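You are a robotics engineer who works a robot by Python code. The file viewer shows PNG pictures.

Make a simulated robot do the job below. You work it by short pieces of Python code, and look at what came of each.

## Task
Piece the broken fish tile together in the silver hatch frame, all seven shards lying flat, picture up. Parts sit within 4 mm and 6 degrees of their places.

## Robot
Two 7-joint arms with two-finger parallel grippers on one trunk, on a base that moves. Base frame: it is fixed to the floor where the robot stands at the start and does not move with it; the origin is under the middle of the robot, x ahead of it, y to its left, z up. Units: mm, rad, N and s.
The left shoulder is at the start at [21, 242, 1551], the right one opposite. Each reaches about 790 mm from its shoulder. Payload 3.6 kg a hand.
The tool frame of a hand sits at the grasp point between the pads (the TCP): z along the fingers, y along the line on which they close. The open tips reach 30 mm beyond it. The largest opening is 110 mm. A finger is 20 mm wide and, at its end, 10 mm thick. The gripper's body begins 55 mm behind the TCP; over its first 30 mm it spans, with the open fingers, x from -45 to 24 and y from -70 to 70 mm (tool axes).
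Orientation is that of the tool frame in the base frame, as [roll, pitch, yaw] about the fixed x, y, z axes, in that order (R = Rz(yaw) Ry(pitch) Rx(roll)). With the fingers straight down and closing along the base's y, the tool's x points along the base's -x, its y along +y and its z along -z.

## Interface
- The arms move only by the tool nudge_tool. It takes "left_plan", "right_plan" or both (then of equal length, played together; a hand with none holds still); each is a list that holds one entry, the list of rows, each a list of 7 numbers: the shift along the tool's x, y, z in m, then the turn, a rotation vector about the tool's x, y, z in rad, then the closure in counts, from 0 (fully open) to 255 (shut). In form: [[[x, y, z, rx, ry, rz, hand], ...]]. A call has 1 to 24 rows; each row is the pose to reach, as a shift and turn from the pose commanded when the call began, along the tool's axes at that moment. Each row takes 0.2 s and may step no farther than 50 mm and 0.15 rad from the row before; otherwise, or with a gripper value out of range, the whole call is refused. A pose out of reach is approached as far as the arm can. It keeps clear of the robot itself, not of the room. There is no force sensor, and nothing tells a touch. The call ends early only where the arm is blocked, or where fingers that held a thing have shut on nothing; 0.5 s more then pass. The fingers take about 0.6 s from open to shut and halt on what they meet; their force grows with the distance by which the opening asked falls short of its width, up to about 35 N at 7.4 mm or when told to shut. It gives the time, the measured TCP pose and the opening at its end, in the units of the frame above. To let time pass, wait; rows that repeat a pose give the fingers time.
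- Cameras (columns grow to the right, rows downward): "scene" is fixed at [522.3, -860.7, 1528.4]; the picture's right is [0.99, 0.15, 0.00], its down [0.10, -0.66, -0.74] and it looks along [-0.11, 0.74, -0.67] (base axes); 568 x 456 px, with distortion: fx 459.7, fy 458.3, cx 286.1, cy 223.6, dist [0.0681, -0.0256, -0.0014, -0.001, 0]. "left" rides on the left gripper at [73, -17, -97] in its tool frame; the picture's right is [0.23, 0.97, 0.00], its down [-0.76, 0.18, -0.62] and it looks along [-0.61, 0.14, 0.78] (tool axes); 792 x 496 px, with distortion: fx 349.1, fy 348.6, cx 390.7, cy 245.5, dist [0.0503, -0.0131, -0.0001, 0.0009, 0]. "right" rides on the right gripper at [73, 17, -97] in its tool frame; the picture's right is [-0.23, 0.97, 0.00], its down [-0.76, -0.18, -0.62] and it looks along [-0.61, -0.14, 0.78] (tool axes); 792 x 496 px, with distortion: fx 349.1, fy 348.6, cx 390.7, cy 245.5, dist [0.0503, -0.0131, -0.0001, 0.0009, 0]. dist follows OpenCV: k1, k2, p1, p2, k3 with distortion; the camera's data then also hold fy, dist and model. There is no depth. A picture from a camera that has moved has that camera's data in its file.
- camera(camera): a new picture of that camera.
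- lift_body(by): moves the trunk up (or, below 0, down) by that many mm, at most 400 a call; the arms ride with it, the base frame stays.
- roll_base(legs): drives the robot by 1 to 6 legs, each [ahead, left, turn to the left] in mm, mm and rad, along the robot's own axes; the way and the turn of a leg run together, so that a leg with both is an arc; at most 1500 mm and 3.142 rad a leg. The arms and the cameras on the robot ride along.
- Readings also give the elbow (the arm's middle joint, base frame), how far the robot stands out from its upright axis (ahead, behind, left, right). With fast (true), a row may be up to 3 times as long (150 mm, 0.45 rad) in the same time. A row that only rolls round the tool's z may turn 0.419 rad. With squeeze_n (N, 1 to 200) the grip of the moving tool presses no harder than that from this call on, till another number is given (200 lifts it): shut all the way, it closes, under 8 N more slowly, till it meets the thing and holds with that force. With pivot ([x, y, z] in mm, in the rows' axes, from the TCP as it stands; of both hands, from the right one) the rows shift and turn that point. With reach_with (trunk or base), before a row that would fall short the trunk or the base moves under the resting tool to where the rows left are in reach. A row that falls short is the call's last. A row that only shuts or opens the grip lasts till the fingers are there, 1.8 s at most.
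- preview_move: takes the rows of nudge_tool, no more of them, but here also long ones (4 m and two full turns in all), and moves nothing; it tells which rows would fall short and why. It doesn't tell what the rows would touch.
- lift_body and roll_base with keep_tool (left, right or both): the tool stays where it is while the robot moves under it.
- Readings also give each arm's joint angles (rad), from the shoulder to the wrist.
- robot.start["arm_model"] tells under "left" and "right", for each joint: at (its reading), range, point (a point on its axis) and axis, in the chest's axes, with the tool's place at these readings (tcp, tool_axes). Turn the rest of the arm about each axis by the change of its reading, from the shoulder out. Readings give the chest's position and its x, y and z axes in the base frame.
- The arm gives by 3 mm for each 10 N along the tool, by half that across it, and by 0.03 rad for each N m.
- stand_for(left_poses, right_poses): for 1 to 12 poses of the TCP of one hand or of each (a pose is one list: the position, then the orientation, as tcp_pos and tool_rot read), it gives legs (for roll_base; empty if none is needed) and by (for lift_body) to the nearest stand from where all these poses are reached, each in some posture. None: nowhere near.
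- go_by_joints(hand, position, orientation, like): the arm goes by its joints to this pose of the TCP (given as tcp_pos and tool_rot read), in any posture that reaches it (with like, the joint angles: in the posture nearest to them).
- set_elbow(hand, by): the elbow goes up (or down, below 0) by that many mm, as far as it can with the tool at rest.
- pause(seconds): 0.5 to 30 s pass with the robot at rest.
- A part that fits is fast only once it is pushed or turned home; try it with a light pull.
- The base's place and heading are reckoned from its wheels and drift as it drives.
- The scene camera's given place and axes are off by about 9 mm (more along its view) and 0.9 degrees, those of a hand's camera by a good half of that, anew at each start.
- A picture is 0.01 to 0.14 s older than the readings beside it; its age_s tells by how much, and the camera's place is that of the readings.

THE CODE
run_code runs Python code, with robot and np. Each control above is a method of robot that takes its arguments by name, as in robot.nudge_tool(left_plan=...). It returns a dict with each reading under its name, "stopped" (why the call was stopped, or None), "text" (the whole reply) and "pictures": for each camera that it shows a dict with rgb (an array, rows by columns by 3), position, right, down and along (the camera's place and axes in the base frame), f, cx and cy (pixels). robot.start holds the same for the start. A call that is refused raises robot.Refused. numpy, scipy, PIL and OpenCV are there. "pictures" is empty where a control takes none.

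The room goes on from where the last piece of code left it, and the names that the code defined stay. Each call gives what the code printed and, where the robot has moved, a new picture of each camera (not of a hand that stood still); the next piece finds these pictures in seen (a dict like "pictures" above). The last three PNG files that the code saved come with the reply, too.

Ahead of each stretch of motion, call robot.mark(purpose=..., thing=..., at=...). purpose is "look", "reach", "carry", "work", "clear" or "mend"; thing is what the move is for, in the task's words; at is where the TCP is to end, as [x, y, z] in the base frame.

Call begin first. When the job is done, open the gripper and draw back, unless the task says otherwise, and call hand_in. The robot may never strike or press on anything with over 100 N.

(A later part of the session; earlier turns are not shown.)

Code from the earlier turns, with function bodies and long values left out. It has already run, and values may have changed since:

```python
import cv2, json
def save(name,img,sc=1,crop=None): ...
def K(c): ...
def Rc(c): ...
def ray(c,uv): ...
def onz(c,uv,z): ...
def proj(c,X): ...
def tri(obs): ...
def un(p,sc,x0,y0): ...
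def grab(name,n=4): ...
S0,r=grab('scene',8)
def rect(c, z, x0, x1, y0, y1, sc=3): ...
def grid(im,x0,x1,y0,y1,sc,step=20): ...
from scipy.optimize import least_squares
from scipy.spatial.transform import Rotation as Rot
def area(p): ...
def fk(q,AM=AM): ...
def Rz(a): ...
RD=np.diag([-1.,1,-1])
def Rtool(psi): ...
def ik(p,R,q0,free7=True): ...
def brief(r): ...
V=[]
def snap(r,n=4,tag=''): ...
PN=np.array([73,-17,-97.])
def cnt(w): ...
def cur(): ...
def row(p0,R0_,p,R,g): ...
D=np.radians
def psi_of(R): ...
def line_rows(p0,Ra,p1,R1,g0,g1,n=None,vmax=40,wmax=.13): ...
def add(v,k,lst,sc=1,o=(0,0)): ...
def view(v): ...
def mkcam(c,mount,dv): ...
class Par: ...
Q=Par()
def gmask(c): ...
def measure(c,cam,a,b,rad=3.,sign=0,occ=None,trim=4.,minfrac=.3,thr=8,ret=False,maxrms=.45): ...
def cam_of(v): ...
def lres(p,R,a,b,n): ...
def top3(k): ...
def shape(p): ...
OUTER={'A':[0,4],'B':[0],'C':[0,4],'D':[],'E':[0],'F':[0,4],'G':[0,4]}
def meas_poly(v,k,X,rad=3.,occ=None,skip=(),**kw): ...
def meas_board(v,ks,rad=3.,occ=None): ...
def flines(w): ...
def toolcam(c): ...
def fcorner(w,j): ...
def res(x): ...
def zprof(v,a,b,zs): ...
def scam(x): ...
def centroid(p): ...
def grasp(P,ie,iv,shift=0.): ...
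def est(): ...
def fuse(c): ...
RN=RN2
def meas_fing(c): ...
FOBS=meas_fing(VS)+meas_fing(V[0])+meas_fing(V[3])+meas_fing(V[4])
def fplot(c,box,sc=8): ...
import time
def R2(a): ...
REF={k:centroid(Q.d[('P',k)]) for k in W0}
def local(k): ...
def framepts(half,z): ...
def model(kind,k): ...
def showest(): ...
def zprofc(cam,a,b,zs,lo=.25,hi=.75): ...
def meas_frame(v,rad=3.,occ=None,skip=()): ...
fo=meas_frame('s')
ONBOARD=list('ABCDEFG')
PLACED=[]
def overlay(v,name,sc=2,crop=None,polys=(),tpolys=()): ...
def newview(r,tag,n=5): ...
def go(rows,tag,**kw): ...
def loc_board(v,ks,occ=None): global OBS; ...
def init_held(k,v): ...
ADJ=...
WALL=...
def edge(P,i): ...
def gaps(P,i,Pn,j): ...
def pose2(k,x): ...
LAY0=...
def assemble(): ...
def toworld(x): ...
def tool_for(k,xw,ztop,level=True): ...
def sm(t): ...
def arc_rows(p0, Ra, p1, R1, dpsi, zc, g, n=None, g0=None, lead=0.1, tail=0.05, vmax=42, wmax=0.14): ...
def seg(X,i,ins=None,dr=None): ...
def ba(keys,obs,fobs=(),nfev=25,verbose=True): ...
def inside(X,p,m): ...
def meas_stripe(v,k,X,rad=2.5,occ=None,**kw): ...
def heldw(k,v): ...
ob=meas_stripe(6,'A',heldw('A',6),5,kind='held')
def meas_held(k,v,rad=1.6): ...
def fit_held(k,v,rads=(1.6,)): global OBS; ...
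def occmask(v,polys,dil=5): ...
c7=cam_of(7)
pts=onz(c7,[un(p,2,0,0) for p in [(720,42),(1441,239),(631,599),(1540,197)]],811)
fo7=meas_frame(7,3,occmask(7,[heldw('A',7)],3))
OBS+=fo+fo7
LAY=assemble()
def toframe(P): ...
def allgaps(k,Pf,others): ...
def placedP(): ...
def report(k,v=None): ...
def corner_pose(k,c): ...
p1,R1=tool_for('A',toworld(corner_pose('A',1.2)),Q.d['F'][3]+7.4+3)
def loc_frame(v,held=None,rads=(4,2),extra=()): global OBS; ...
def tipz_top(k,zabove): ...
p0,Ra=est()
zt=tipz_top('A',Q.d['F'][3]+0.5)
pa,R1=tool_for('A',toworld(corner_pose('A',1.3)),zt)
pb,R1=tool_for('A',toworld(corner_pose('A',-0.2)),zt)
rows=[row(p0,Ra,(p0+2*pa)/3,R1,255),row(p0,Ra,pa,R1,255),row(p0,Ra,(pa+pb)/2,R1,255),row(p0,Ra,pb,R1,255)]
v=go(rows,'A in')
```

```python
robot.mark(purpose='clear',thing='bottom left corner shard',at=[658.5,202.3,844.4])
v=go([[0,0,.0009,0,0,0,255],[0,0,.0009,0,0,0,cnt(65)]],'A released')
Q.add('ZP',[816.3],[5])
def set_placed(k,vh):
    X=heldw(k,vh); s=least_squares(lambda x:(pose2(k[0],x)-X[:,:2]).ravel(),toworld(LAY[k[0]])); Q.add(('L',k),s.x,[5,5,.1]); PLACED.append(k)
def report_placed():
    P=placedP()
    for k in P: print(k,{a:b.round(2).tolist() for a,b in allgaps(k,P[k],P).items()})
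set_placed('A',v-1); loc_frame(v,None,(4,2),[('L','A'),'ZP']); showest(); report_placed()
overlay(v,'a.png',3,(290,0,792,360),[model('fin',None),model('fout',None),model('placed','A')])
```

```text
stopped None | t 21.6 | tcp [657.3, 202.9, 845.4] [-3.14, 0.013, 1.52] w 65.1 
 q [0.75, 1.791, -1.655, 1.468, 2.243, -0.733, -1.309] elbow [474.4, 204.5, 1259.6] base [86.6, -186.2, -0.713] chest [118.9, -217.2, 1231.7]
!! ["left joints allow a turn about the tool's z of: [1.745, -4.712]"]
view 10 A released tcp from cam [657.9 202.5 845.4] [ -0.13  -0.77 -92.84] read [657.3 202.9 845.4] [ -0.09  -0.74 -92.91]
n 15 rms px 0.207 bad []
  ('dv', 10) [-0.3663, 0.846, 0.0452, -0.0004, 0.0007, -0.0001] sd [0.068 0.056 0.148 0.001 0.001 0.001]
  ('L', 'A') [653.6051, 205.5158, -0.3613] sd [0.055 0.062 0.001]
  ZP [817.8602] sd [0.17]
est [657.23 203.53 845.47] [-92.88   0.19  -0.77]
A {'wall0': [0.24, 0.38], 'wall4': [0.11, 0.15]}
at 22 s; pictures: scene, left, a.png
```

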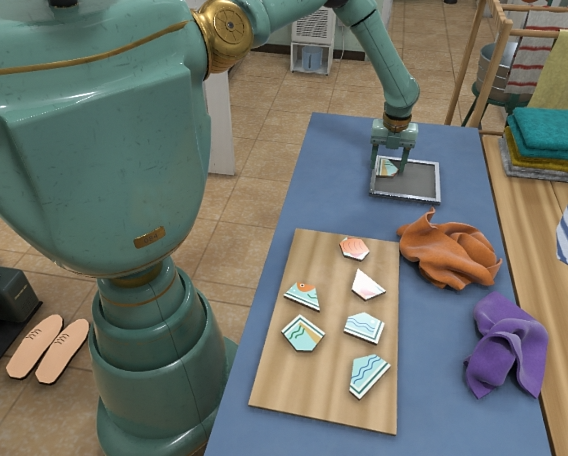

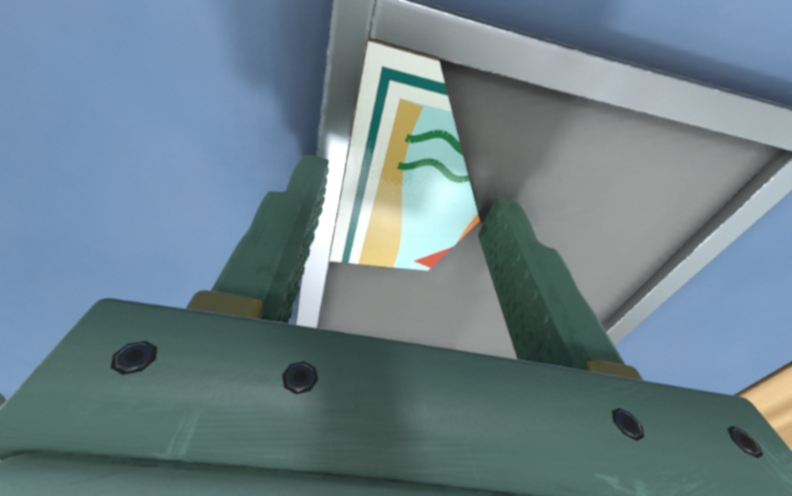

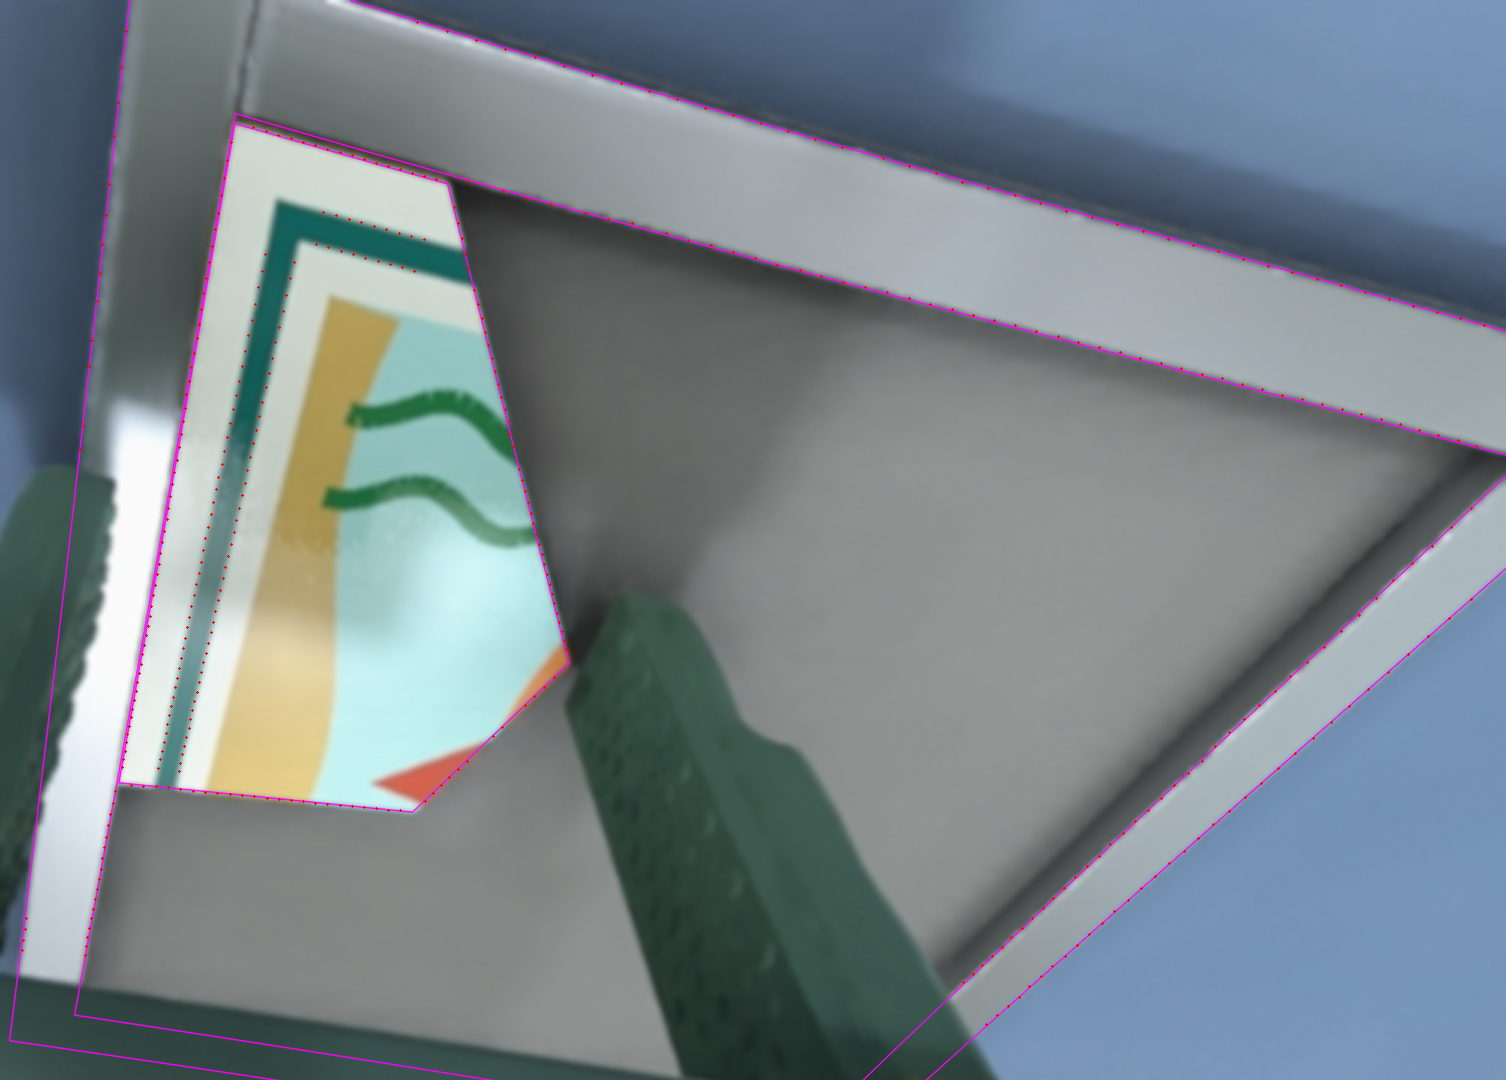

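```python
def arc_rows(p0,Ra,p1,R1,dpsi,zc,g,n=None,g0=None,lead=.1,tail=.04,vmax=47,wmax=.145,bow=(0,0)):
    a0=psi_of(Ra); d=(psi_of(R1)-a0-dpsi+np.pi)%(2*np.pi)-np.pi+dpsi
    rest=Rot.from_matrix((Rz(d)@Ra).T@R1).as_rotvec(); p1=np.array(p1,float)
    for n in ([n] if n else range(8,49)):
        t=np.arange(n+1)/n; u=np.clip((t-lead)/(1-lead-tail),0,1); s=.5*u+.5*sm(u)
        P=np.c_[p0[:2]+(p1[:2]-p0[:2])*s[:,None]+np.outer(np.sin(np.pi*s),bow),p0[2]+(zc-p0[2])*sm(t/.3)+(p1[2]-zc)*sm((t-.68)/.32)]
        Rs=[Rz(d*k)@Ra@Rot.from_rotvec(rest*k).as_matrix() for k in s]
        if np.linalg.norm(np.diff(P,axis=0),axis=1).max()<vmax and np.abs(np.diff(s)*d).max()<wmax: break
    return [row(p0,Ra,P[i],Rs[i],g if (g0 is None or t[i]>.2) else g0) for i in range(1,n+1)]
def frame_shift():
    c,_=grab('scene',6); out=[]
    for (x0,y0,x1,y1) in [(424,155,450,210),(365,190,445,210)]:
        a=cv2.cvtColor(S0['rgb'],cv2.COLOR_RGB2GRAY)[y0:y1,x0:x1].astype(np.float32); b=cv2.cvtColor(c['rgb'],cv2.COLOR_RGB2GRAY)[y0:y1,x0:x1].astype(np.float32)
        cc,Wm=cv2.findTransformECC(a,b,np.eye(2,3,dtype=np.float32),cv2.MOTION_TRANSLATION); out.append((round(cc,3),Wm[:,2].round(2).tolist()))
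    print('frame shift px',out); return c
g,ps,h,co=grasp(Q.d[('P','G')],0,3,-1); print(g,np.degrees(ps),h,co)
ps-=np.pi
p0,Ra=est(); rows=arc_rows(p0,Ra,(*g,866),Rtool(ps),D(-33),945,cnt(68),g0=cnt(65),bow=(-45,0))
print(len(rows),robot.preview_move(left_plan=[rows])['text'])
robot.mark(purpose='reach',thing='top right corner shard',at=[float(g[0]),float(g[1]),843.])
v=go(rows,'pre G')
def loc_board(v,ks,occ=None,extra=()):
    global OBS
    for it in range(2):
        ob=meas_board(v,ks,4. if it==0 else 2.,occ)+sum([meas_stripe(v,k,top3(k),4. if it==0 else 2,occ,kind='top') for k in ks],[])
        rest=[o for o in OBS if not(o['v']==v and o['kind']=='top')]
        ba([('dv',v),*extra],ob+[o for o in rest if ('P',o['k']) in extra],verbose=it)
    OBS=rest+ob
loc_board(v,ONBOARD,extra=[('P','G')]); showest(); print(*shape(Q.d[('P','G')])); frame_shift()
overlay(v,'a.png',3,(250,0,700,360),[top3(k) for k in ONBOARD])
```

```text
[ 615.231 -414.962] 53.7562753040018 52.50185527835473 -4.6019601479321395
20 every row is in reach
stopped None | t 26.0 | tcp [614.2, -415.1, 863.1] [3.14, -0.006, 0.939] w 67.8 
 q [1.028, 0.389, -1.025, 1.26, 1.559, -1.958, -0.164] elbow [540.6, -134.0, 1060.4] base [86.6, -186.2, -0.713] chest [120.3, -216.1, 1232.5]
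!! ["left joints allow a turn about the tool's z of: [2.793, -3.142]"]
view 11 pre G tcp from cam [ 615.1 -414.1  864.1] [   0.18    0.37 -126.38] read [ 614.2 -415.1  863.1] [   0.09    0.34 -126.2 ]
n 34 rms px 0.133 bad []
  ('dv', 11) [-0.4202, 0.0125, -0.206, -0.0014, -0.0007, -0.0006] sd [0.063 0.071 0.141 0.001 0.001 0.   ]
est [ 614.23 -414.61  863.39] [-126.32   -0.36    0.13]
[87.9 33.3 39.7 59.4 21.3] [ 89.9  85.2 124.  119.  121.9]
frame shift px [(0.999, [0.019999999552965164, -0.009999999776482582]), (0.728, [0.10999999940395355, 0.03999999910593033])]
at 26 s; pictures: scene, left, a.png
```

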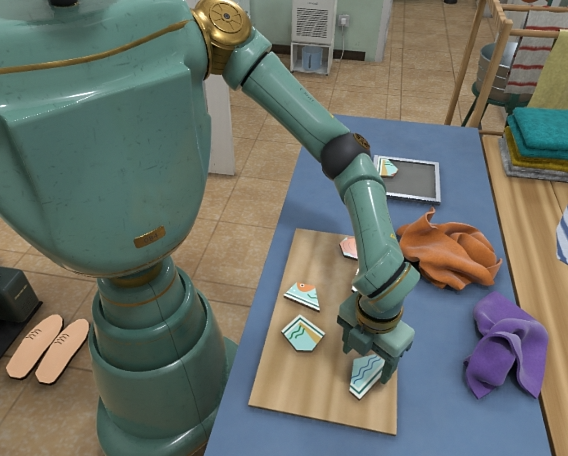

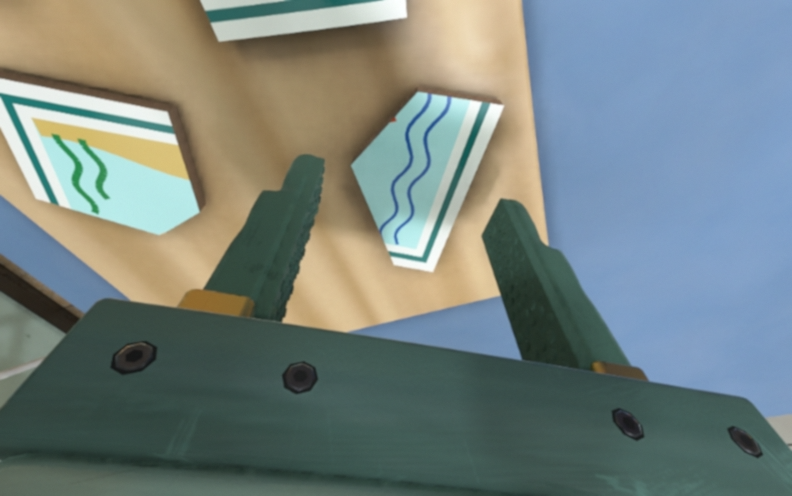

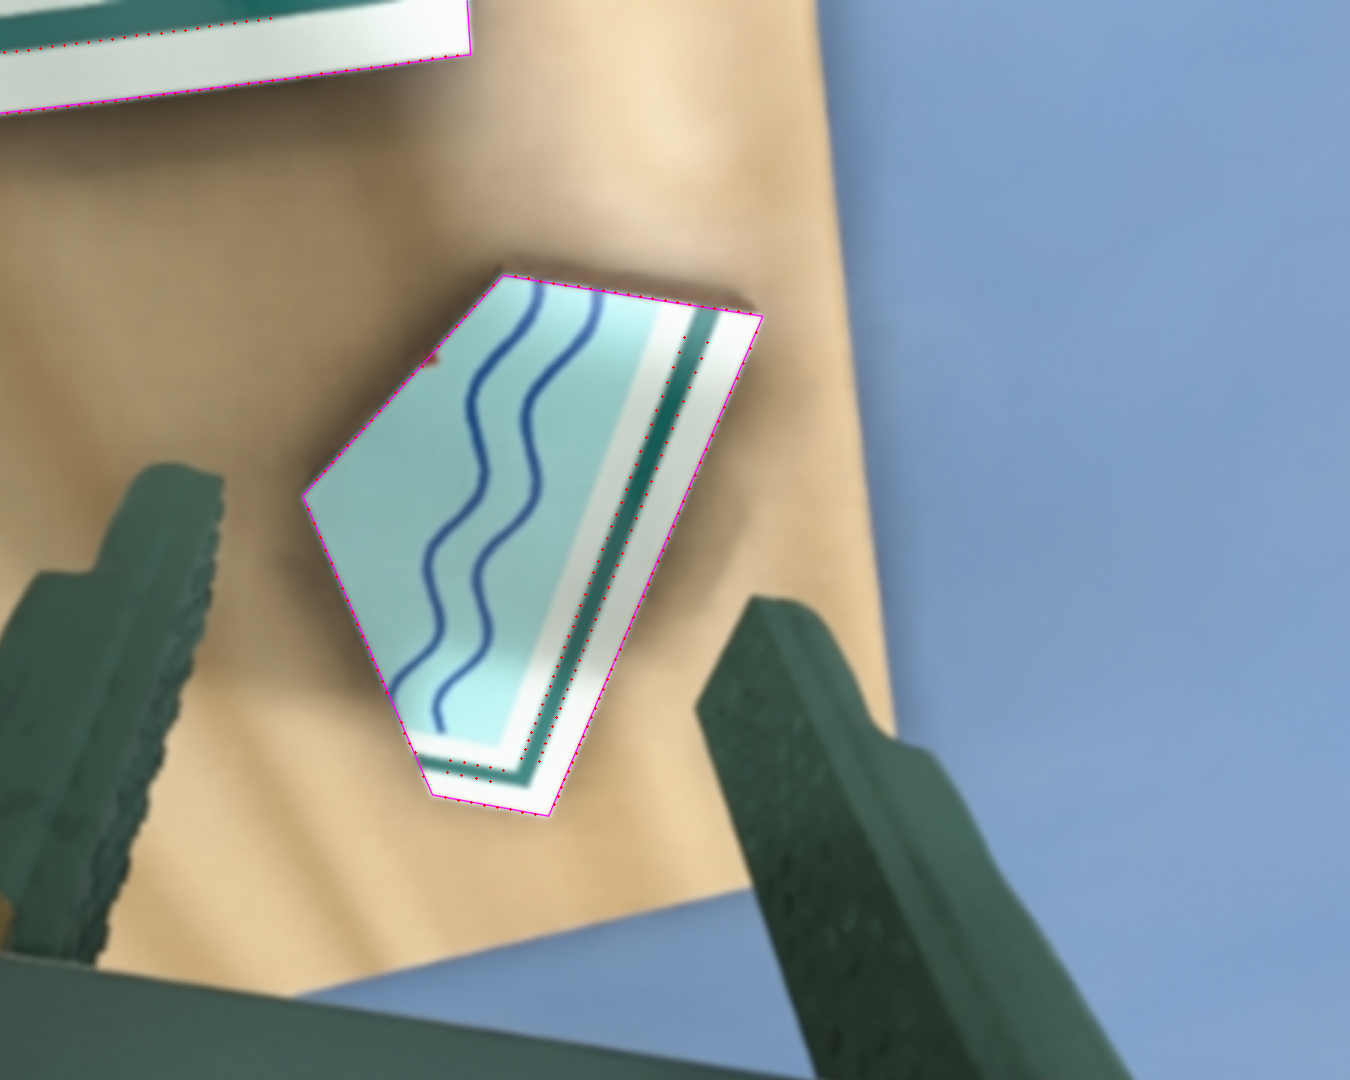

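```python
FOBS+=meas_fing(V[11])
t=time.time(); s=ba([k for k in Q.d],OBS,FOBS,nfev=12,verbose=2); print(time.time()-t)
LAY=assemble(); report_placed(); showest()
for v_ in (9,10): print(v_,cam_of(v_)['pt'][2]-30-Q.d['F'][3])
```

```text
0 -0.52 15 | 1 -0.09 17 | 2 -0.72 15 | 3 -0.13 26 | 4 0.09 5 | 
n 286 rms px 0.134 bad [('s', 'top', 'A', 2, None, None, [-0.1, -1.6]), (8, 'fin', None, 3, None, None, [-1.1, 0.3])]
  mount [-3.783, -6.3109, 6.6446, -0.0004, 0.0003, -0.0101] sd [0.162 0.125 0.255 0.001 0.001 0.001]
  ('dv', 0) [0.4779, 0.337, -0.4109, -0.0002, -0.0007, -0.0012] sd [0.343 0.296 0.308 0.001 0.001 0.001]
  ('dv', 1) [-0.4205, 0.309, 0.3498, 0.0002, 0.0002, -0.0004] sd [0.336 0.298 0.302 0.001 0.001 0.001]
  ('dv', 2) [-0.0747, -0.0953, 0.0654, -0.0005, -0.0001, -0.0001] sd [0.358 0.358 0.35  0.001 0.001 0.001]
  ('dv', 3) [0.2672, -0.1076, 0.0185, -0.0005, 0.0004, 0.0009] sd [0.227 0.22  0.223 0.001 0.001 0.001]
  ('dv', 's') [-6.9763, 6.6871, 0.1119, -0.0, 0.0004, 0.0145] sd [0.531 0.672 0.397 0.001 0.001 0.001]
  ZT [816.429] sd [0.387]
  bias [0.2234] sd [0.027]
  fing [9.6315, 0.7226] sd [0.07  0.101]
  ('dv', 4) [-0.0148, -0.2687, 0.7253, -0.0001, 0.0008, 0.0003] sd [0.212 0.213 0.242 0.001 0.001 0.001]
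  F [705.562, 173.7938, -0.0552, 813.4935] sd [0.309 0.314 0.001 0.428]
  Fs [153.7236, 176.2629] sd [0.269 0.306]
  ('dv', 5) [0.7387, -0.9312, -0.6163, 0.0002, 0.0004, 0.0003] sd [0.213 0.214 0.251 0.001 0.001 0.001]
  ('dv', 6) [-0.4821, -0.0077, -0.1802, -0.0002, 0.0003, 0.0] sd [0.238 0.228 0.257 0.001 0.001 0.001]
  ('H', 'A') [3.1122, -5.3889, 25.6617, -0.0007, 0.0076, 1.2608] sd [0.209 0.218 0.293 0.003 0.002 0.001]
  ('dv', 7) [-0.0234, 0.0387, -0.2973, 0.0004, -0.0004, 0.0001] sd [0.269 0.312 0.281 0.001 0.001 0.001]
  stripe [5.3376, 8.5637] sd [0.026 0.018]
  drop [7.4, 5.0, 11.0] sd [2. 2. 3.]
  ('dv', 8) [0.2671, 0.5871, 0.3188, 0.0006, -0.0001, 0.0008] sd [0.264 0.312 0.286 0.001 0.001 0.001]
  ('dv', 9) [-0.1101, -0.8675, 0.2777, 0.0002, 0.0002, -0.0005] sd [0.26  0.313 0.286 0.001 0.001 0.001]
  ('dv', 10) [-0.2734, 0.6775, -0.212, -0.0003, 0.0006, -0.0003] sd [0.261 0.313 0.285 0.001 0.001 0.001]
  ZP [817.5003] sd [0.393]
  ('L', 'A') [653.64, 205.4673, -0.3616] sd [0.317 0.335 0.002]
  ('dv', 11) [-0.2117, -0.0161, -0.1856, -0.0006, -0.0002, -0.0006] sd [0.338 0.293 0.27  0.001 0.001 0.001]
2.359204053878784
gap 0.62 tile 152.16 rms 0.08 max 0.27
A {'wall0': [0.36, 0.42], 'wall4': [0.16, 0.16]}
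est [ 614.44 -414.63  863.41] [-126.32   -0.33    0.17]
9 1.5243964201024482
10 1.718957069475323
at 26 s; pictures: none, as the robot has not moved
```

```python
def pick(k,g,ps,wopen,depth=3.1):
    p0,Ra=est(); tgt=np.r_[g,Q.d['ZT'][0]+30-depth]
    v=go(line_rows(p0,Ra,tgt+[0,0,.2],Rtool(ps),0,cnt(wopen),n=3),'at '+k)
    loc_board(v,ONBOARD,extra=[('P',k)]); p0,Ra=showest(); err=tgt-p0; print('err',err.round(2))
    if np.abs(err).max()>2.5: print('NOT CLOSING'); return False
    d=Ra.T@err/1000; d[0]=0
    v=go([[*map(float,d),0,0,0,255]],'grip '+k,squeeze_n=12)
    ONBOARD.remove(k)
    try: loc_board(v,ONBOARD)
    except Exception as e: Q.d[('dv',v)]=np.zeros(6); print('no others in view')
    showest()
    c=cam_of(v-1); p=c['Rt'].T@(np.r_[REF[k],Q.d['ZT'][0]]-c['pt'])-d*1000
    tl=Rot.from_matrix(RD.T@cam_of(v)['Rt'].T@Rz(psi_of(cam_of(v)['Rt']))).as_rotvec()
    Q.add(('H',k),np.r_[p,tl[:2],-ps],[3,3,1.,.004,.004,.1])
    fit_held(k,v,(4,1.6)); print(model('held',k).round(1).tolist())
    overlay(v,'a.png',4,(270,20,570,330),tpolys=[model('held',k)]); return True
g,ps,h,co=grasp(Q.d[('P','G')],0,3,-1); ps-=np.pi
pick('G',g,ps,64)
```

```text
stopped None | t 27.0 | tcp [617.1, -414.9, 843.3] [-3.139, 0.0, 0.937] w 63.9 
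 q [1.009, 0.365, -1.023, 1.192, 1.51, -1.895, -0.234] elbow [533.3, -136.9, 1055.6] base [86.7, -186.2, -0.713] chest [120.3, -216.4, 1232.5]
!! ["left joints allow a turn about the tool's z of: [2.618, -3.142]"]
view 12 at G tcp from cam [ 616.5 -415.4  842. ] [  -0.13    0.12 -126.32] read [ 617.1 -414.9  843.3] [  -0.15    0.   -126.31]
n 40 rms px 0.076 bad []
  ('dv', 12) [-0.3493, -0.9524, 0.6405, -0.0002, -0.0008, -0.0014] sd [0.035 0.035 0.057 0.001 0.001 0.   ]
est [ 616.45 -416.1   843.3 ] [-126.4     0.03    0.12]
err [-0.96  1.14  0.03]
stopped None | t 28.2 | tcp [615.4, -414.4, 843.4] [3.14, 0.003, 0.937] w 52.1 
 q [1.004, 0.372, -1.021, 1.203, 1.508, -1.89, -0.23] elbow [534.8, -134.9, 1053.9] base [86.7, -186.2, -0.713] chest [120.1, -216.2, 1232.5]
!! ["left joints allow a turn about the tool's z of: [2.793, -3.142]"]
view 13 grip G tcp from cam [ 615.8 -414.3  843.5] [   0.03   -0.1  -126.35] read [ 615.4 -414.4  843.4] [   0.09   -0.17 -126.31]
n 12 rms px 0.064 bad []
  ('dv', 13) [-0.1429, -0.7183, -0.2606, -0.0005, 0.0001, -0.0004] sd [0.041 0.037 0.124 0.001 0.001 0.   ]
est [ 615.44 -415.09  843.21] [-126.36    0.04   -0.18]
offs [(0, None, 0.0), (1, None, -0.8), (2, None, 0.0), (3, None, 1.0), (4, None, 0.9), (0, 0, -0.5), (0, 1, -0.0), (4, 0, 0.5), (4, 1, 1.0)]
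n 9 rms px 0.024 bad []
  ('H', 'G') [-3.7009, 6.707, 26.7361, -0.0022, 0.0021, 2.2033] sd [0.064 0.042 0.128 0.003 0.002 0.001]
depth 3.26 tilt [-0.13  0.12] yaw 126.24
[[-49.5, 26.2, 26.9], [38.4, 26.1, 26.7], [35.6, -7.0, 26.6], [1.0, -26.3, 26.7], [-49.4, 5.0, 26.8]]
at 28 s; pictures: scene, left, a.png
```

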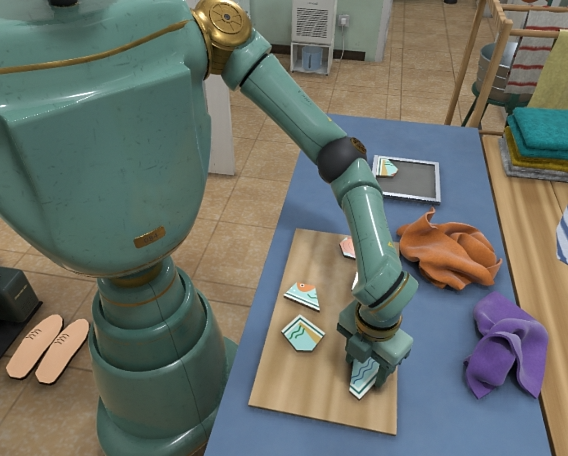

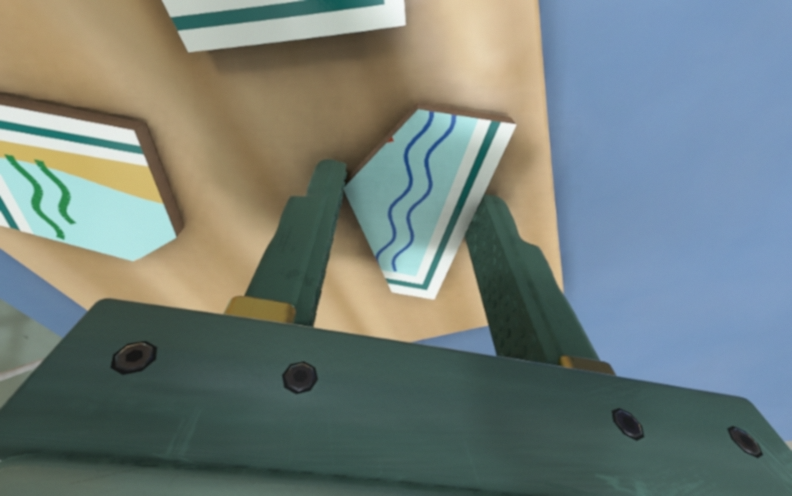

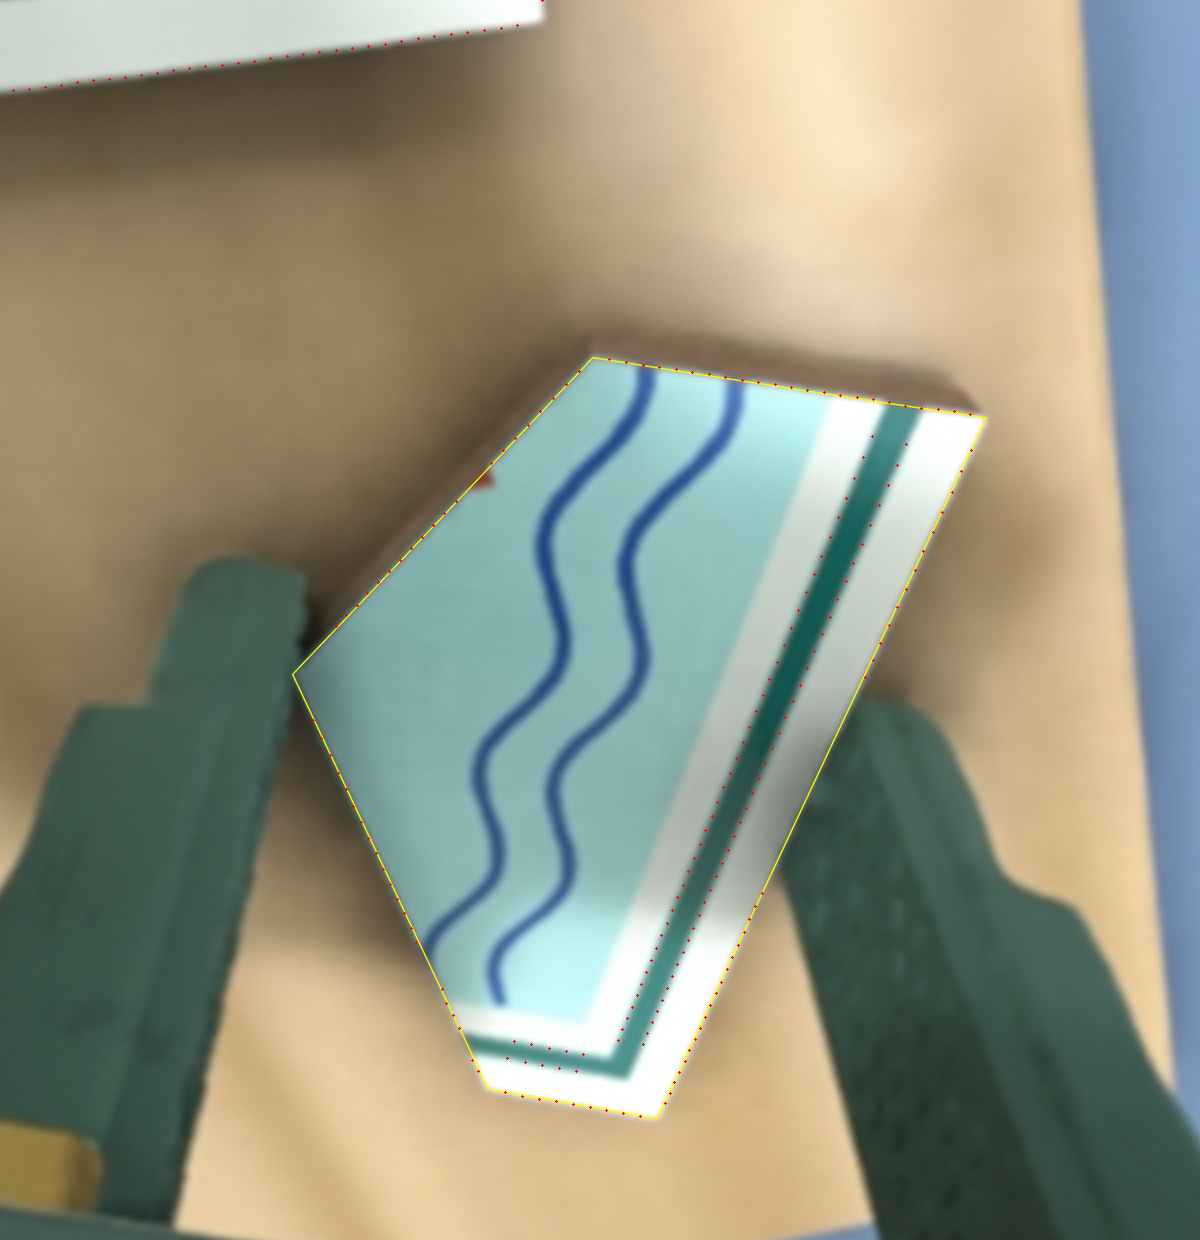

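```python
def carry(k,xf,dpsi,zc,bow,name,hover=14):
    p0,Ra=est(); p1,R1=tool_for(k,toworld(xf),Q.d['ZP'][0]+hover)
    rows=arc_rows(p0,Ra,p1,R1,D(dpsi),zc,255,bow=bow); pv=robot.preview_move(left_plan=[rows])['text']; print(len(rows),pv,p1,np.degrees(psi_of(R1)))
    if pv!='every row is in reach': return
    robot.mark(purpose='carry',thing=name,at=[float(p1[0]),float(p1[1]),float(p1[2]-hover+1)])
    v=go(rows,k+' over frame'); look(k,v,(6,4,2))
def look(k,v,rads=(4,2)):
    fit_held(k,v); loc_frame(v,k,rads); showest(); report(k)
    overlay(v,'a.png',2,(0,0,792,400),[model('fin',None),model('fout',None)]+[model('placed',j) for j in PLACED],[model('held',k)])
carry('G',corner_pose('G',2.),33,950,(-60,0),'top right corner shard')
```

```text
19 every row is in reach [752.743 145.796 858.214] -93.21172567977528
stopped None | t 33.1 | tcp [750.0, 144.2, 858.6] [3.135, 0.003, 1.514] w 51.4 
 q [0.524, 1.578, -1.107, 1.21, 2.155, -1.086, -1.087] elbow [512.4, 176.4, 1214.1] base [86.7, -186.2, -0.713] chest [120.5, -216.0, 1232.1]
!! ["left joints allow a turn about the tool's z of: [1.92, -4.014]"]
view 14 G over frame tcp from cam [749.6 145.6 858.4] [  0.4   -0.1  -93.31] read [750.  144.2 858.6] [  0.38  -0.17 -93.25]
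offs [(0, None, 0.1), (1, None, -0.3), (2, None, 0.0), (3, None, 0.5), (4, None, 0.4), (0, 0, -0.3), (0, 1, 0.1), (4, 0, -0.0), (4, 1, 0.4)]
n 9 rms px 0.038 bad []
  ('H', 'G') [-3.8891, 6.6797, 26.7834, -0.0028, 0.0021, 2.2032] sd [0.065 0.042 0.129 0.003 0.002 0.001]
depth 3.22 tilt [-0.16  0.12] yaw 126.23
n 11 rms px 0.393 bad [(14, 'fout', None, 3, None, None, [0.8, 1.1])]
  ('dv', 14) [0.6706, 1.2982, 0.3566, 0.0006, -0.0032, 0.0017] sd [0.115 0.109 0.079 0.001 0.001 0.001]
est [750.48 146.21 858.88] [-93.19  -0.57  -0.12]
gaps {'wall0': [4.08, 4.12], 'wall4': [2.15, 2.1]}
bottom above rim [11.4  11.44 11.2  11.04 11.24] tips above rim 15.04 15.63
at 33 s; pictures: scene, left, a.png
```

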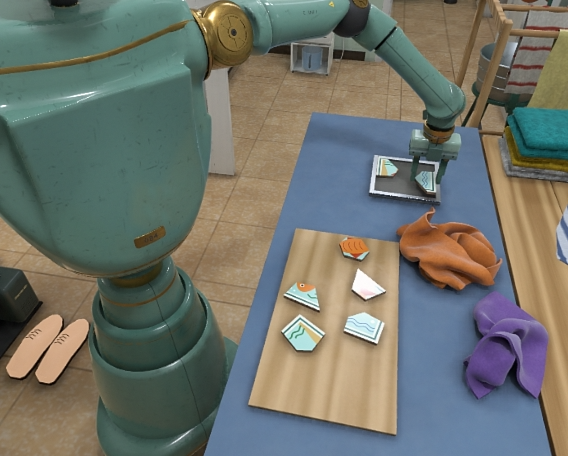

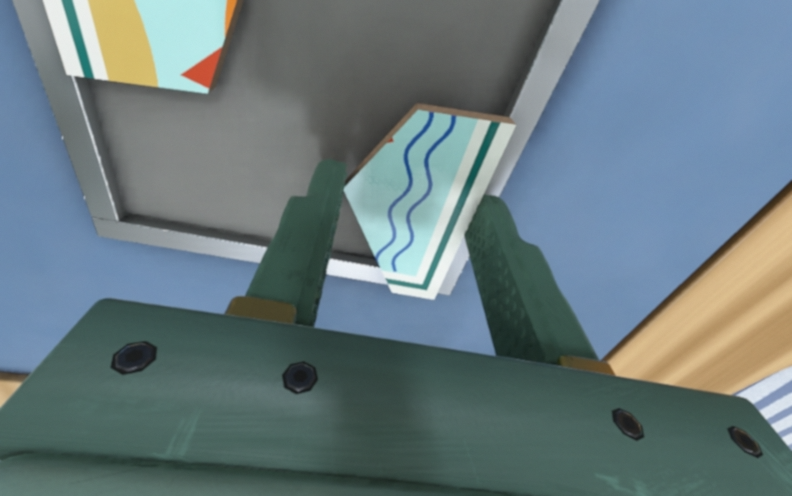

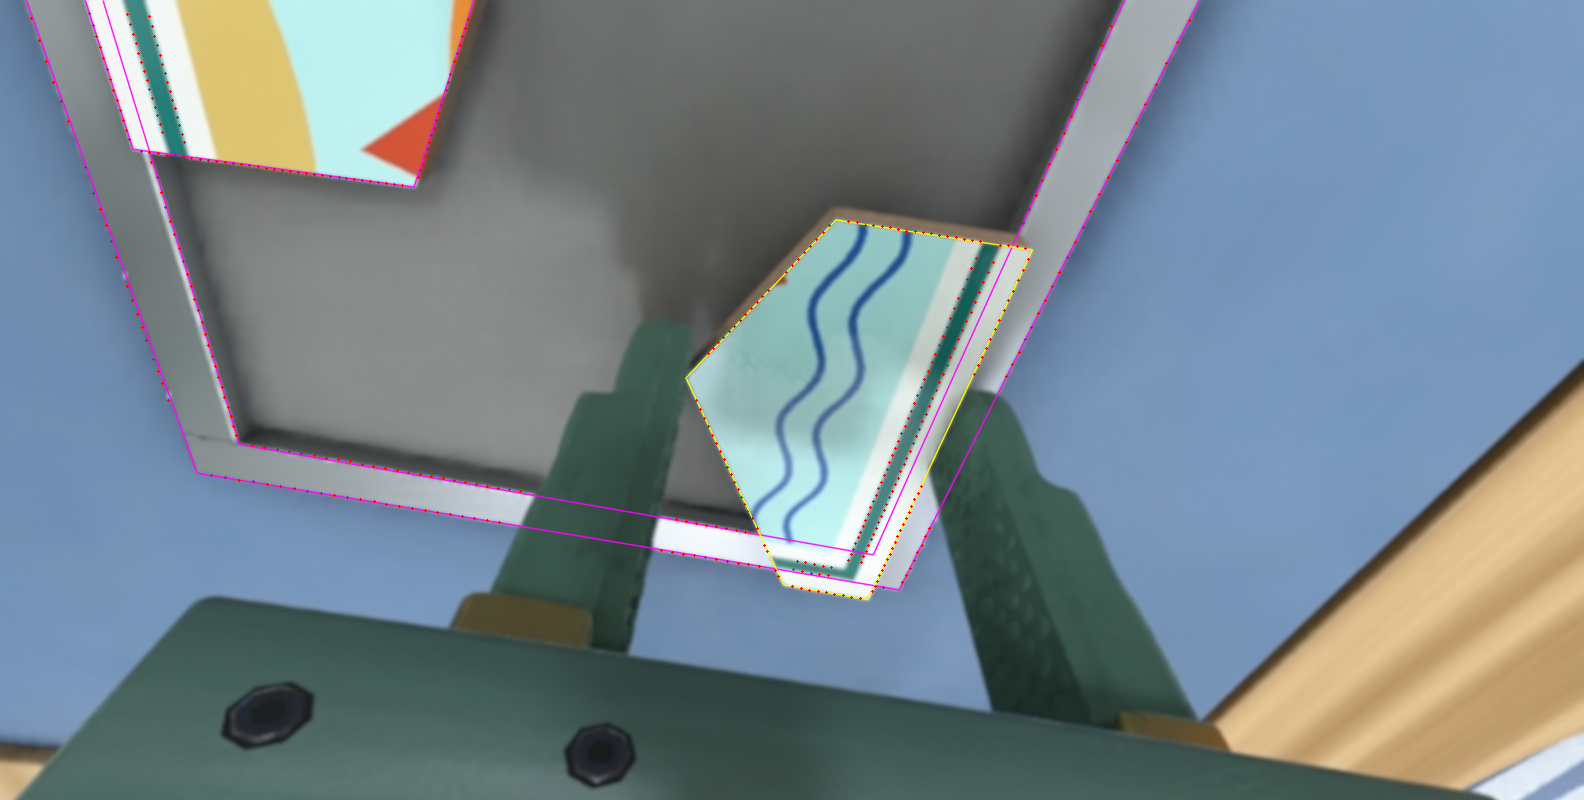

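```python
_mf=meas_frame
def meas_frame(*a,**k):
    ob=_mf(*a,**k)
    for o in ob: o['sig']=.55
    return ob
for o in OBS:
    if o['kind'] in('fin','fout'): o['sig']=.55 if o['v']!='s' else .3
def fullba():
    ba([k for k in Q.d],OBS,FOBS,nfev=10,verbose=0)
    global ZR; ZR=np.mean([cam_of(v_)['pt'][2]-30 for v_ in (9,10)])
    print('F',Q.d['F'].round(3),Q.d['Fs'].round(2),'ZP',Q.d['ZP'].round(2),'ZT',Q.d['ZT'].round(2),'ZR',round(ZR,2))
fullba(); report_placed(); report('G')
def insert(k,xa,xb,ztip,nd=3,nl=2):
    p0,Ra=est(); zt=max(tipz_top(k,ztip),Q.d['ZP'][0]+.4)
    pa,R1=tool_for(k,toworld(xa),zt); pb,R2_=tool_for(k,toworld(xb),zt)
    pm=pa.copy(); rows=[]
    for f_ in {3:(.4,.8,1.),2:(.55,1.),1:(1.,)}[nd]: pm[2]=p0[2]+(pa[2]-p0[2])*f_; rows.append(row(p0,Ra,pm,R1,255))
    for j in range(1,nl+1): rows.append(row(p0,Ra,pa+(pb-pa)*j/nl,R2_,255))
    print('aim',pb.round(2),Rot.from_matrix(R2_@RD.T).as_euler('zyx',degrees=True).round(2))
    v=go(rows,k+' in'); look(k,v); return pb,R2_
AIM=insert('G',corner_pose('G',2.),corner_pose('G',-.1),ZR+.6)
```

```text
F [705.195 173.8    -0.056 813.874] [153.17 175.74] ZP [817.43] ZT [816.32] ZR 815.14
A {'wall0': [0.29, 0.41], 'wall4': [0.26, 0.29]}
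gaps {'wall0': [3.75, 3.66], 'wall4': [1.39, 1.32]}
bottom above rim [10.56 10.56 10.4  10.3  10.46] tips above rim 14.34 14.78
aim [754.09 143.95 845.71] [-93.23  -0.13  -0.13]
stopped None | t 34.4 | tcp [752.1, 144.2, 846.7] [-3.137, 0.003, 1.522] w 51.4 
 q [0.529, 1.527, -1.098, 1.145, 2.154, -1.108, -1.098] elbow [514.4, 171.1, 1199.0] base [86.6, -186.2, -0.713] chest [120.4, -216.0, 1232.1]
!! ["left joints allow a turn about the tool's z of: [1.92, -4.014]"]
view 15 G in tcp from cam [753.9 143.8 847. ] [ -0.3   -0.12 -92.91] read [752.1 144.2 846.7] [ -0.26  -0.17 -92.8 ]
offs [(0, None, 0.1), (1, None, 0.1), (2, None, 0.2), (3, None, 0.4), (4, None, 0.2), (0, 0, -0.3), (0, 1, 0.2), (4, 0, -0.1), (4, 1, 0.3)]
n 9 rms px 0.06 bad []
  ('H', 'G') [-4.0784, 6.7059, 26.7738, -0.0028, 0.0033, 2.2027] sd [0.066 0.043 0.132 0.003 0.002 0.001]
depth 3.23 tilt [-0.16  0.19] yaw 126.21
n 11 rms px 0.266 bad []
  ('dv', 15) [0.4793, 0.713, -0.0771, 0.0001, -0.0022, 0.0004] sd [0.105 0.128 0.126 0.001 0.001 0.001]
est [753.46 144.74 846.76] [-92.83   0.16  -0.13]
gaps {'wall0': [0.39, 1.02], 'wall4': [0.65, 0.75]}
bottom above rim [-1.45 -1.37 -1.19 -1.11 -1.33] tips above rim 2.93 2.77
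at 34 s; pictures: scene, left, a.png
```

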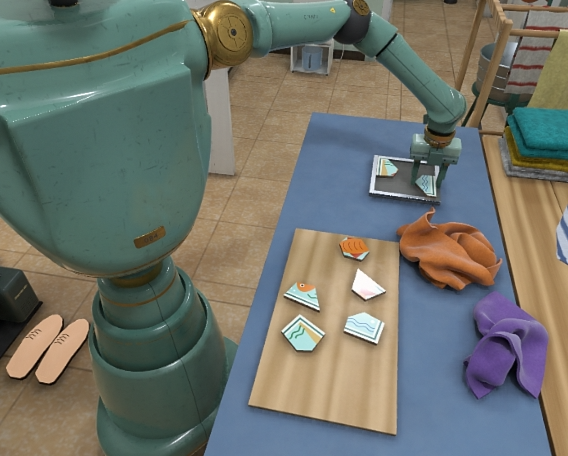

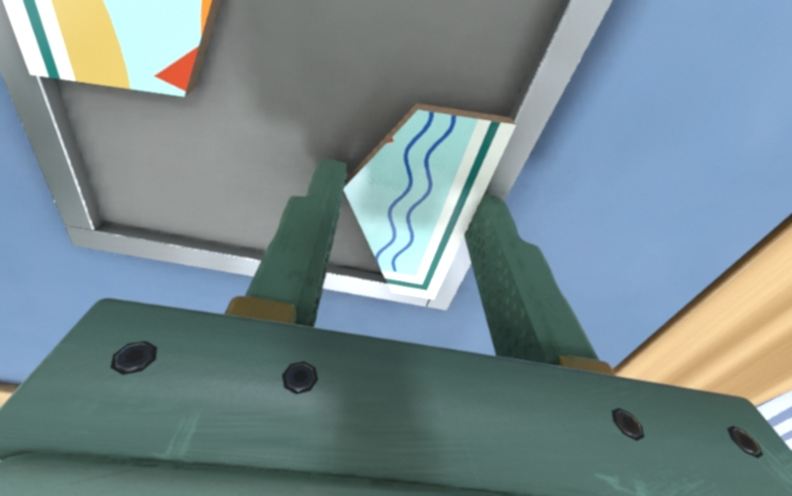

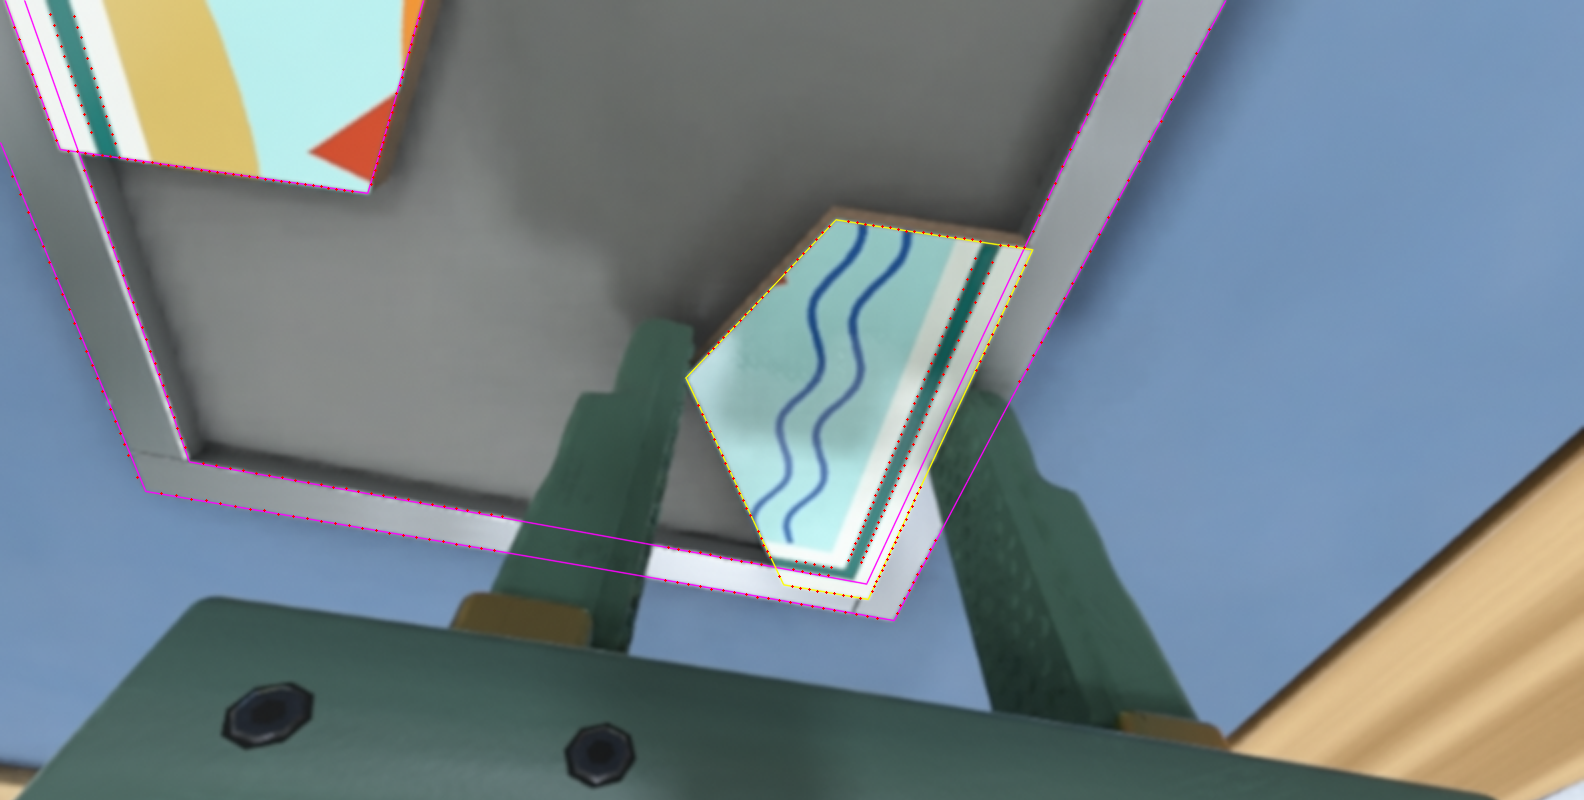

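```python
def seat(k,xb,ztip,keep_tilt=True):
    p0,Ra=est(); zt=max(tipz_top(k,ztip),Q.d['ZP'][0]+.3); pb,R1=tool_for(k,toworld(xb),zt)
    if keep_tilt:
        h=Q.d[('H',k)][:3]; c=pb+R1@h; R1=Rz(psi_of(R1)-psi_of(Ra))@Ra; pb=c-R1@h
    print('aim',pb.round(2),(pb-p0).round(2),np.degrees(psi_of(R1)-psi_of(Ra)).round(2))
    v=go([row(p0,Ra,pb,R1,255)],k+' seat'); look(k,v); return pb,R1
AIM=seat('G',corner_pose('G',0.1),ZR+.5)
```

```text
aim [754.08 144.21 845.65] [ 0.62 -0.53 -1.11] -0.4
stopped None | t 34.9 | tcp [753.1, 143.5, 846.3] [-3.137, 0.002, 1.512] w 51.4 
 q [0.531, 1.524, -1.096, 1.143, 2.15, -1.112, -1.103] elbow [514.4, 171.1, 1199.0] base [86.6, -186.2, -0.713] chest [120.3, -215.8, 1232.2]
!! ["left joints allow a turn about the tool's z of: [1.92, -4.014]"]
view 16 G seat tcp from cam [755.  143.9 845.7] [ -0.29  -0.11 -93.37] read [753.1 143.5 846.3] [ -0.26  -0.11 -93.37]
offs [(0, None, 0.2), (1, None, 0.3), (2, None, 0.2), (3, None, 0.3), (4, None, 0.1), (0, 0, -0.2), (0, 1, 0.2), (4, 0, -0.2), (4, 1, 0.3)]
n 9 rms px 0.064 bad []
  ('H', 'G') [-4.0834, 6.6991, 26.7814, -0.0029, 0.0033, 2.2027] sd [0.066 0.043 0.132 0.003 0.002 0.001]
depth 3.22 tilt [-0.17  0.19] yaw 126.21
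n 11 rms px 0.244 bad []
  ('dv', 16) [-0.0323, 0.4465, 0.2728, 0.0004, -0.0009, 0.0003] sd [0.096 0.125 0.115 0.001 0.001 0.001]
est [754.   144.13 846.25] [-93.35   0.23  -0.07]
gaps {'wall0': [0.31, 0.13], 'wall4': [0.05, -0.04]}
bottom above rim [-2.04 -1.89 -1.66 -1.59 -1.89] tips above rim 2.46 2.23
at 35 s; pictures: scene, a.png
```

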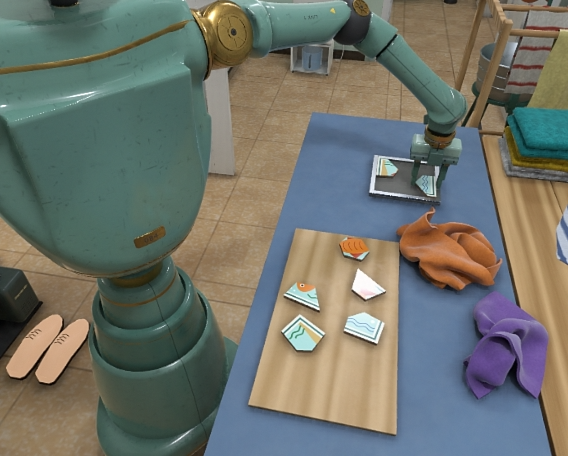

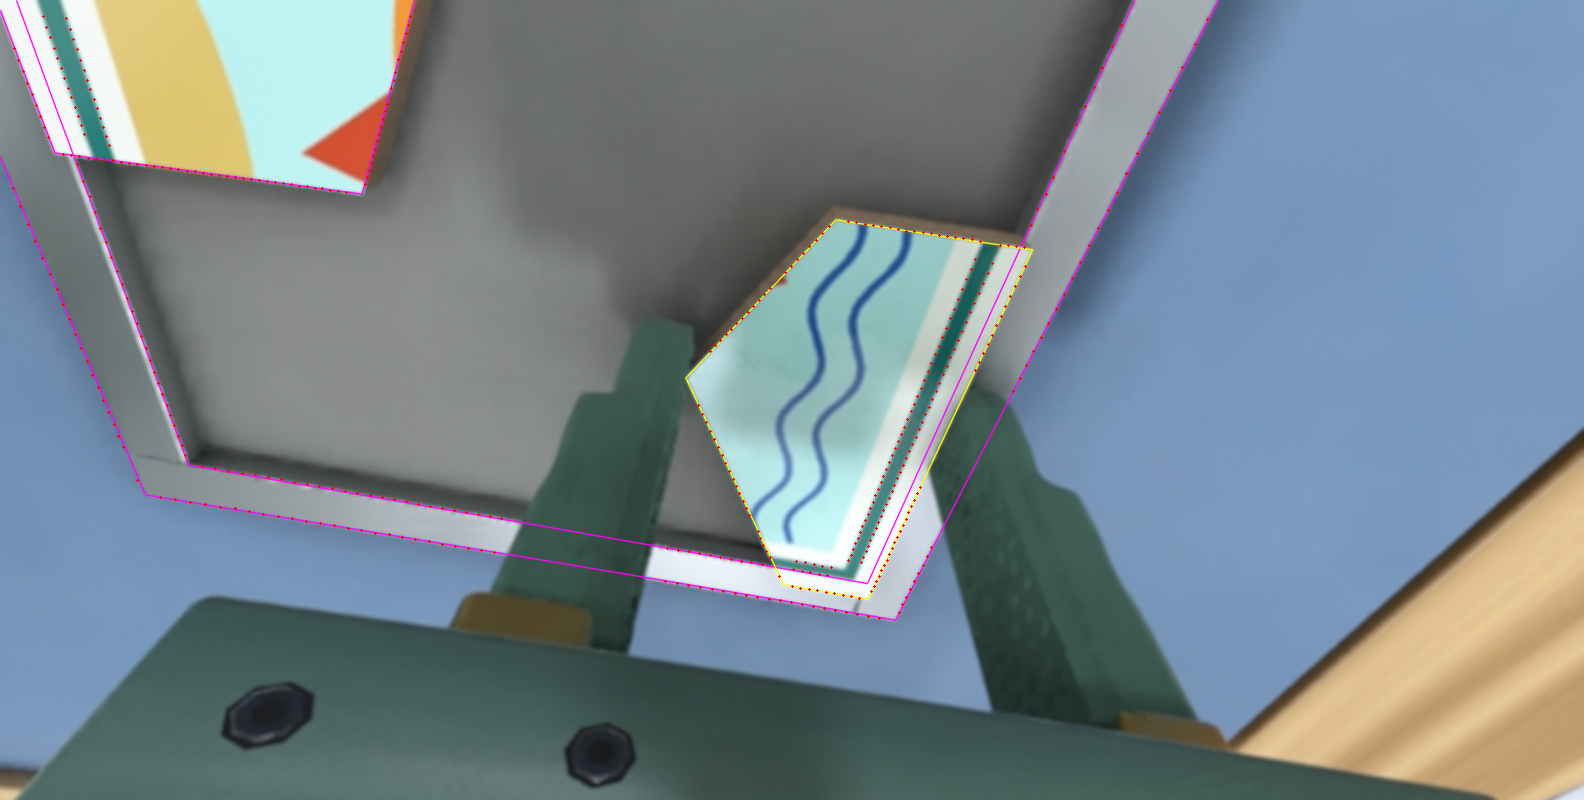

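```python
def release(k,name,extra=8):
    p0,Ra=est(); robot.mark(purpose='clear',thing=name,at=[float(x) for x in p0])
    v=go([[0,0,0,0,0,0,cnt(V[-1]['w']+extra)]],k+' released')
    set_placed(k,v-1)
    c0=cam_of(v-1); Q.d[('dv',v)]=np.r_[c0['pt']-V[v]['pt'],Rot.from_matrix(c0['Rt']@V[v]['Rt'].T).as_rotvec()]
    loc_frame(v,None,(4,2),[('L',k)]); showest(); report_placed(); flat(k,v)
    overlay(v,'a.png',2,(0,0,792,400),[model('fin',None),model('fout',None)]+[model('placed',j) for j in PLACED])
def flat(k,v):
    ob=[o for o in OBS if o['v']==v and o['kind']=='placed' and o['k']==k]; cm=cam_of(v); X0=model('placed',k); c=X0.mean(0)
    def X(x): return (X0-c)@Rot.from_rotvec(x[3:]).as_matrix().T+c+x[:3]
    s=least_squares(lambda x:np.r_[np.concatenate([(lres(cm['position'],Rc(cm),*seg(X(x),o['i'],o.get('ins')),o['n'])-Q.d['bias'][0]*o.get('bs',1))/o['sig'] for o in ob]),x[:3]/5,x[3:]/.1],np.zeros(6))
    print(k,'free fit, corner heights off the tile plane',(X(s.x)[:,2]-Q.d['ZP'][0]).round(2),len(ob))
release('G','top right corner shard')
```

```text
stopped None | t 35.5 | tcp [753.5, 143.1, 845.8] [-3.137, 0.002, 1.512] w 59.7 
 q [0.531, 1.522, -1.096, 1.14, 2.15, -1.112, -1.105] elbow [514.8, 169.8, 1198.4] base [86.7, -186.2, -0.713] chest [120.4, -216.1, 1232.1]
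!! ["left joints allow a turn about the tool's z of: [1.92, -4.014]"]
view 17 G released tcp from cam [755.4 143.5 845.2] [ -0.3   -0.11 -93.36] read [753.5 143.1 845.8] [ -0.26  -0.11 -93.37]
n 20 rms px 0.209 bad []
  ('dv', 17) [-0.0125, 0.4879, 0.0836, -0.0, -0.0014, 0.0008] sd [0.099 0.123 0.067 0.001 0.001 0.001]
  ('L', 'G') [760.2267, 139.7003, 0.576] sd [0.093 0.128 0.002]
est [754.42 143.78 845.61] [-93.32   0.21  -0.09]
A {'wall0': [0.29, 0.41], 'wall4': [0.26, 0.29]}
G {'wall0': [0.31, 0.36], 'wall4': [0.11, 0.07]}
G free fit, corner heights off the tile plane [ 0.01  0.09  0.01 -0.07 -0.05] 9
at 36 s; pictures: scene, left, a.png
```

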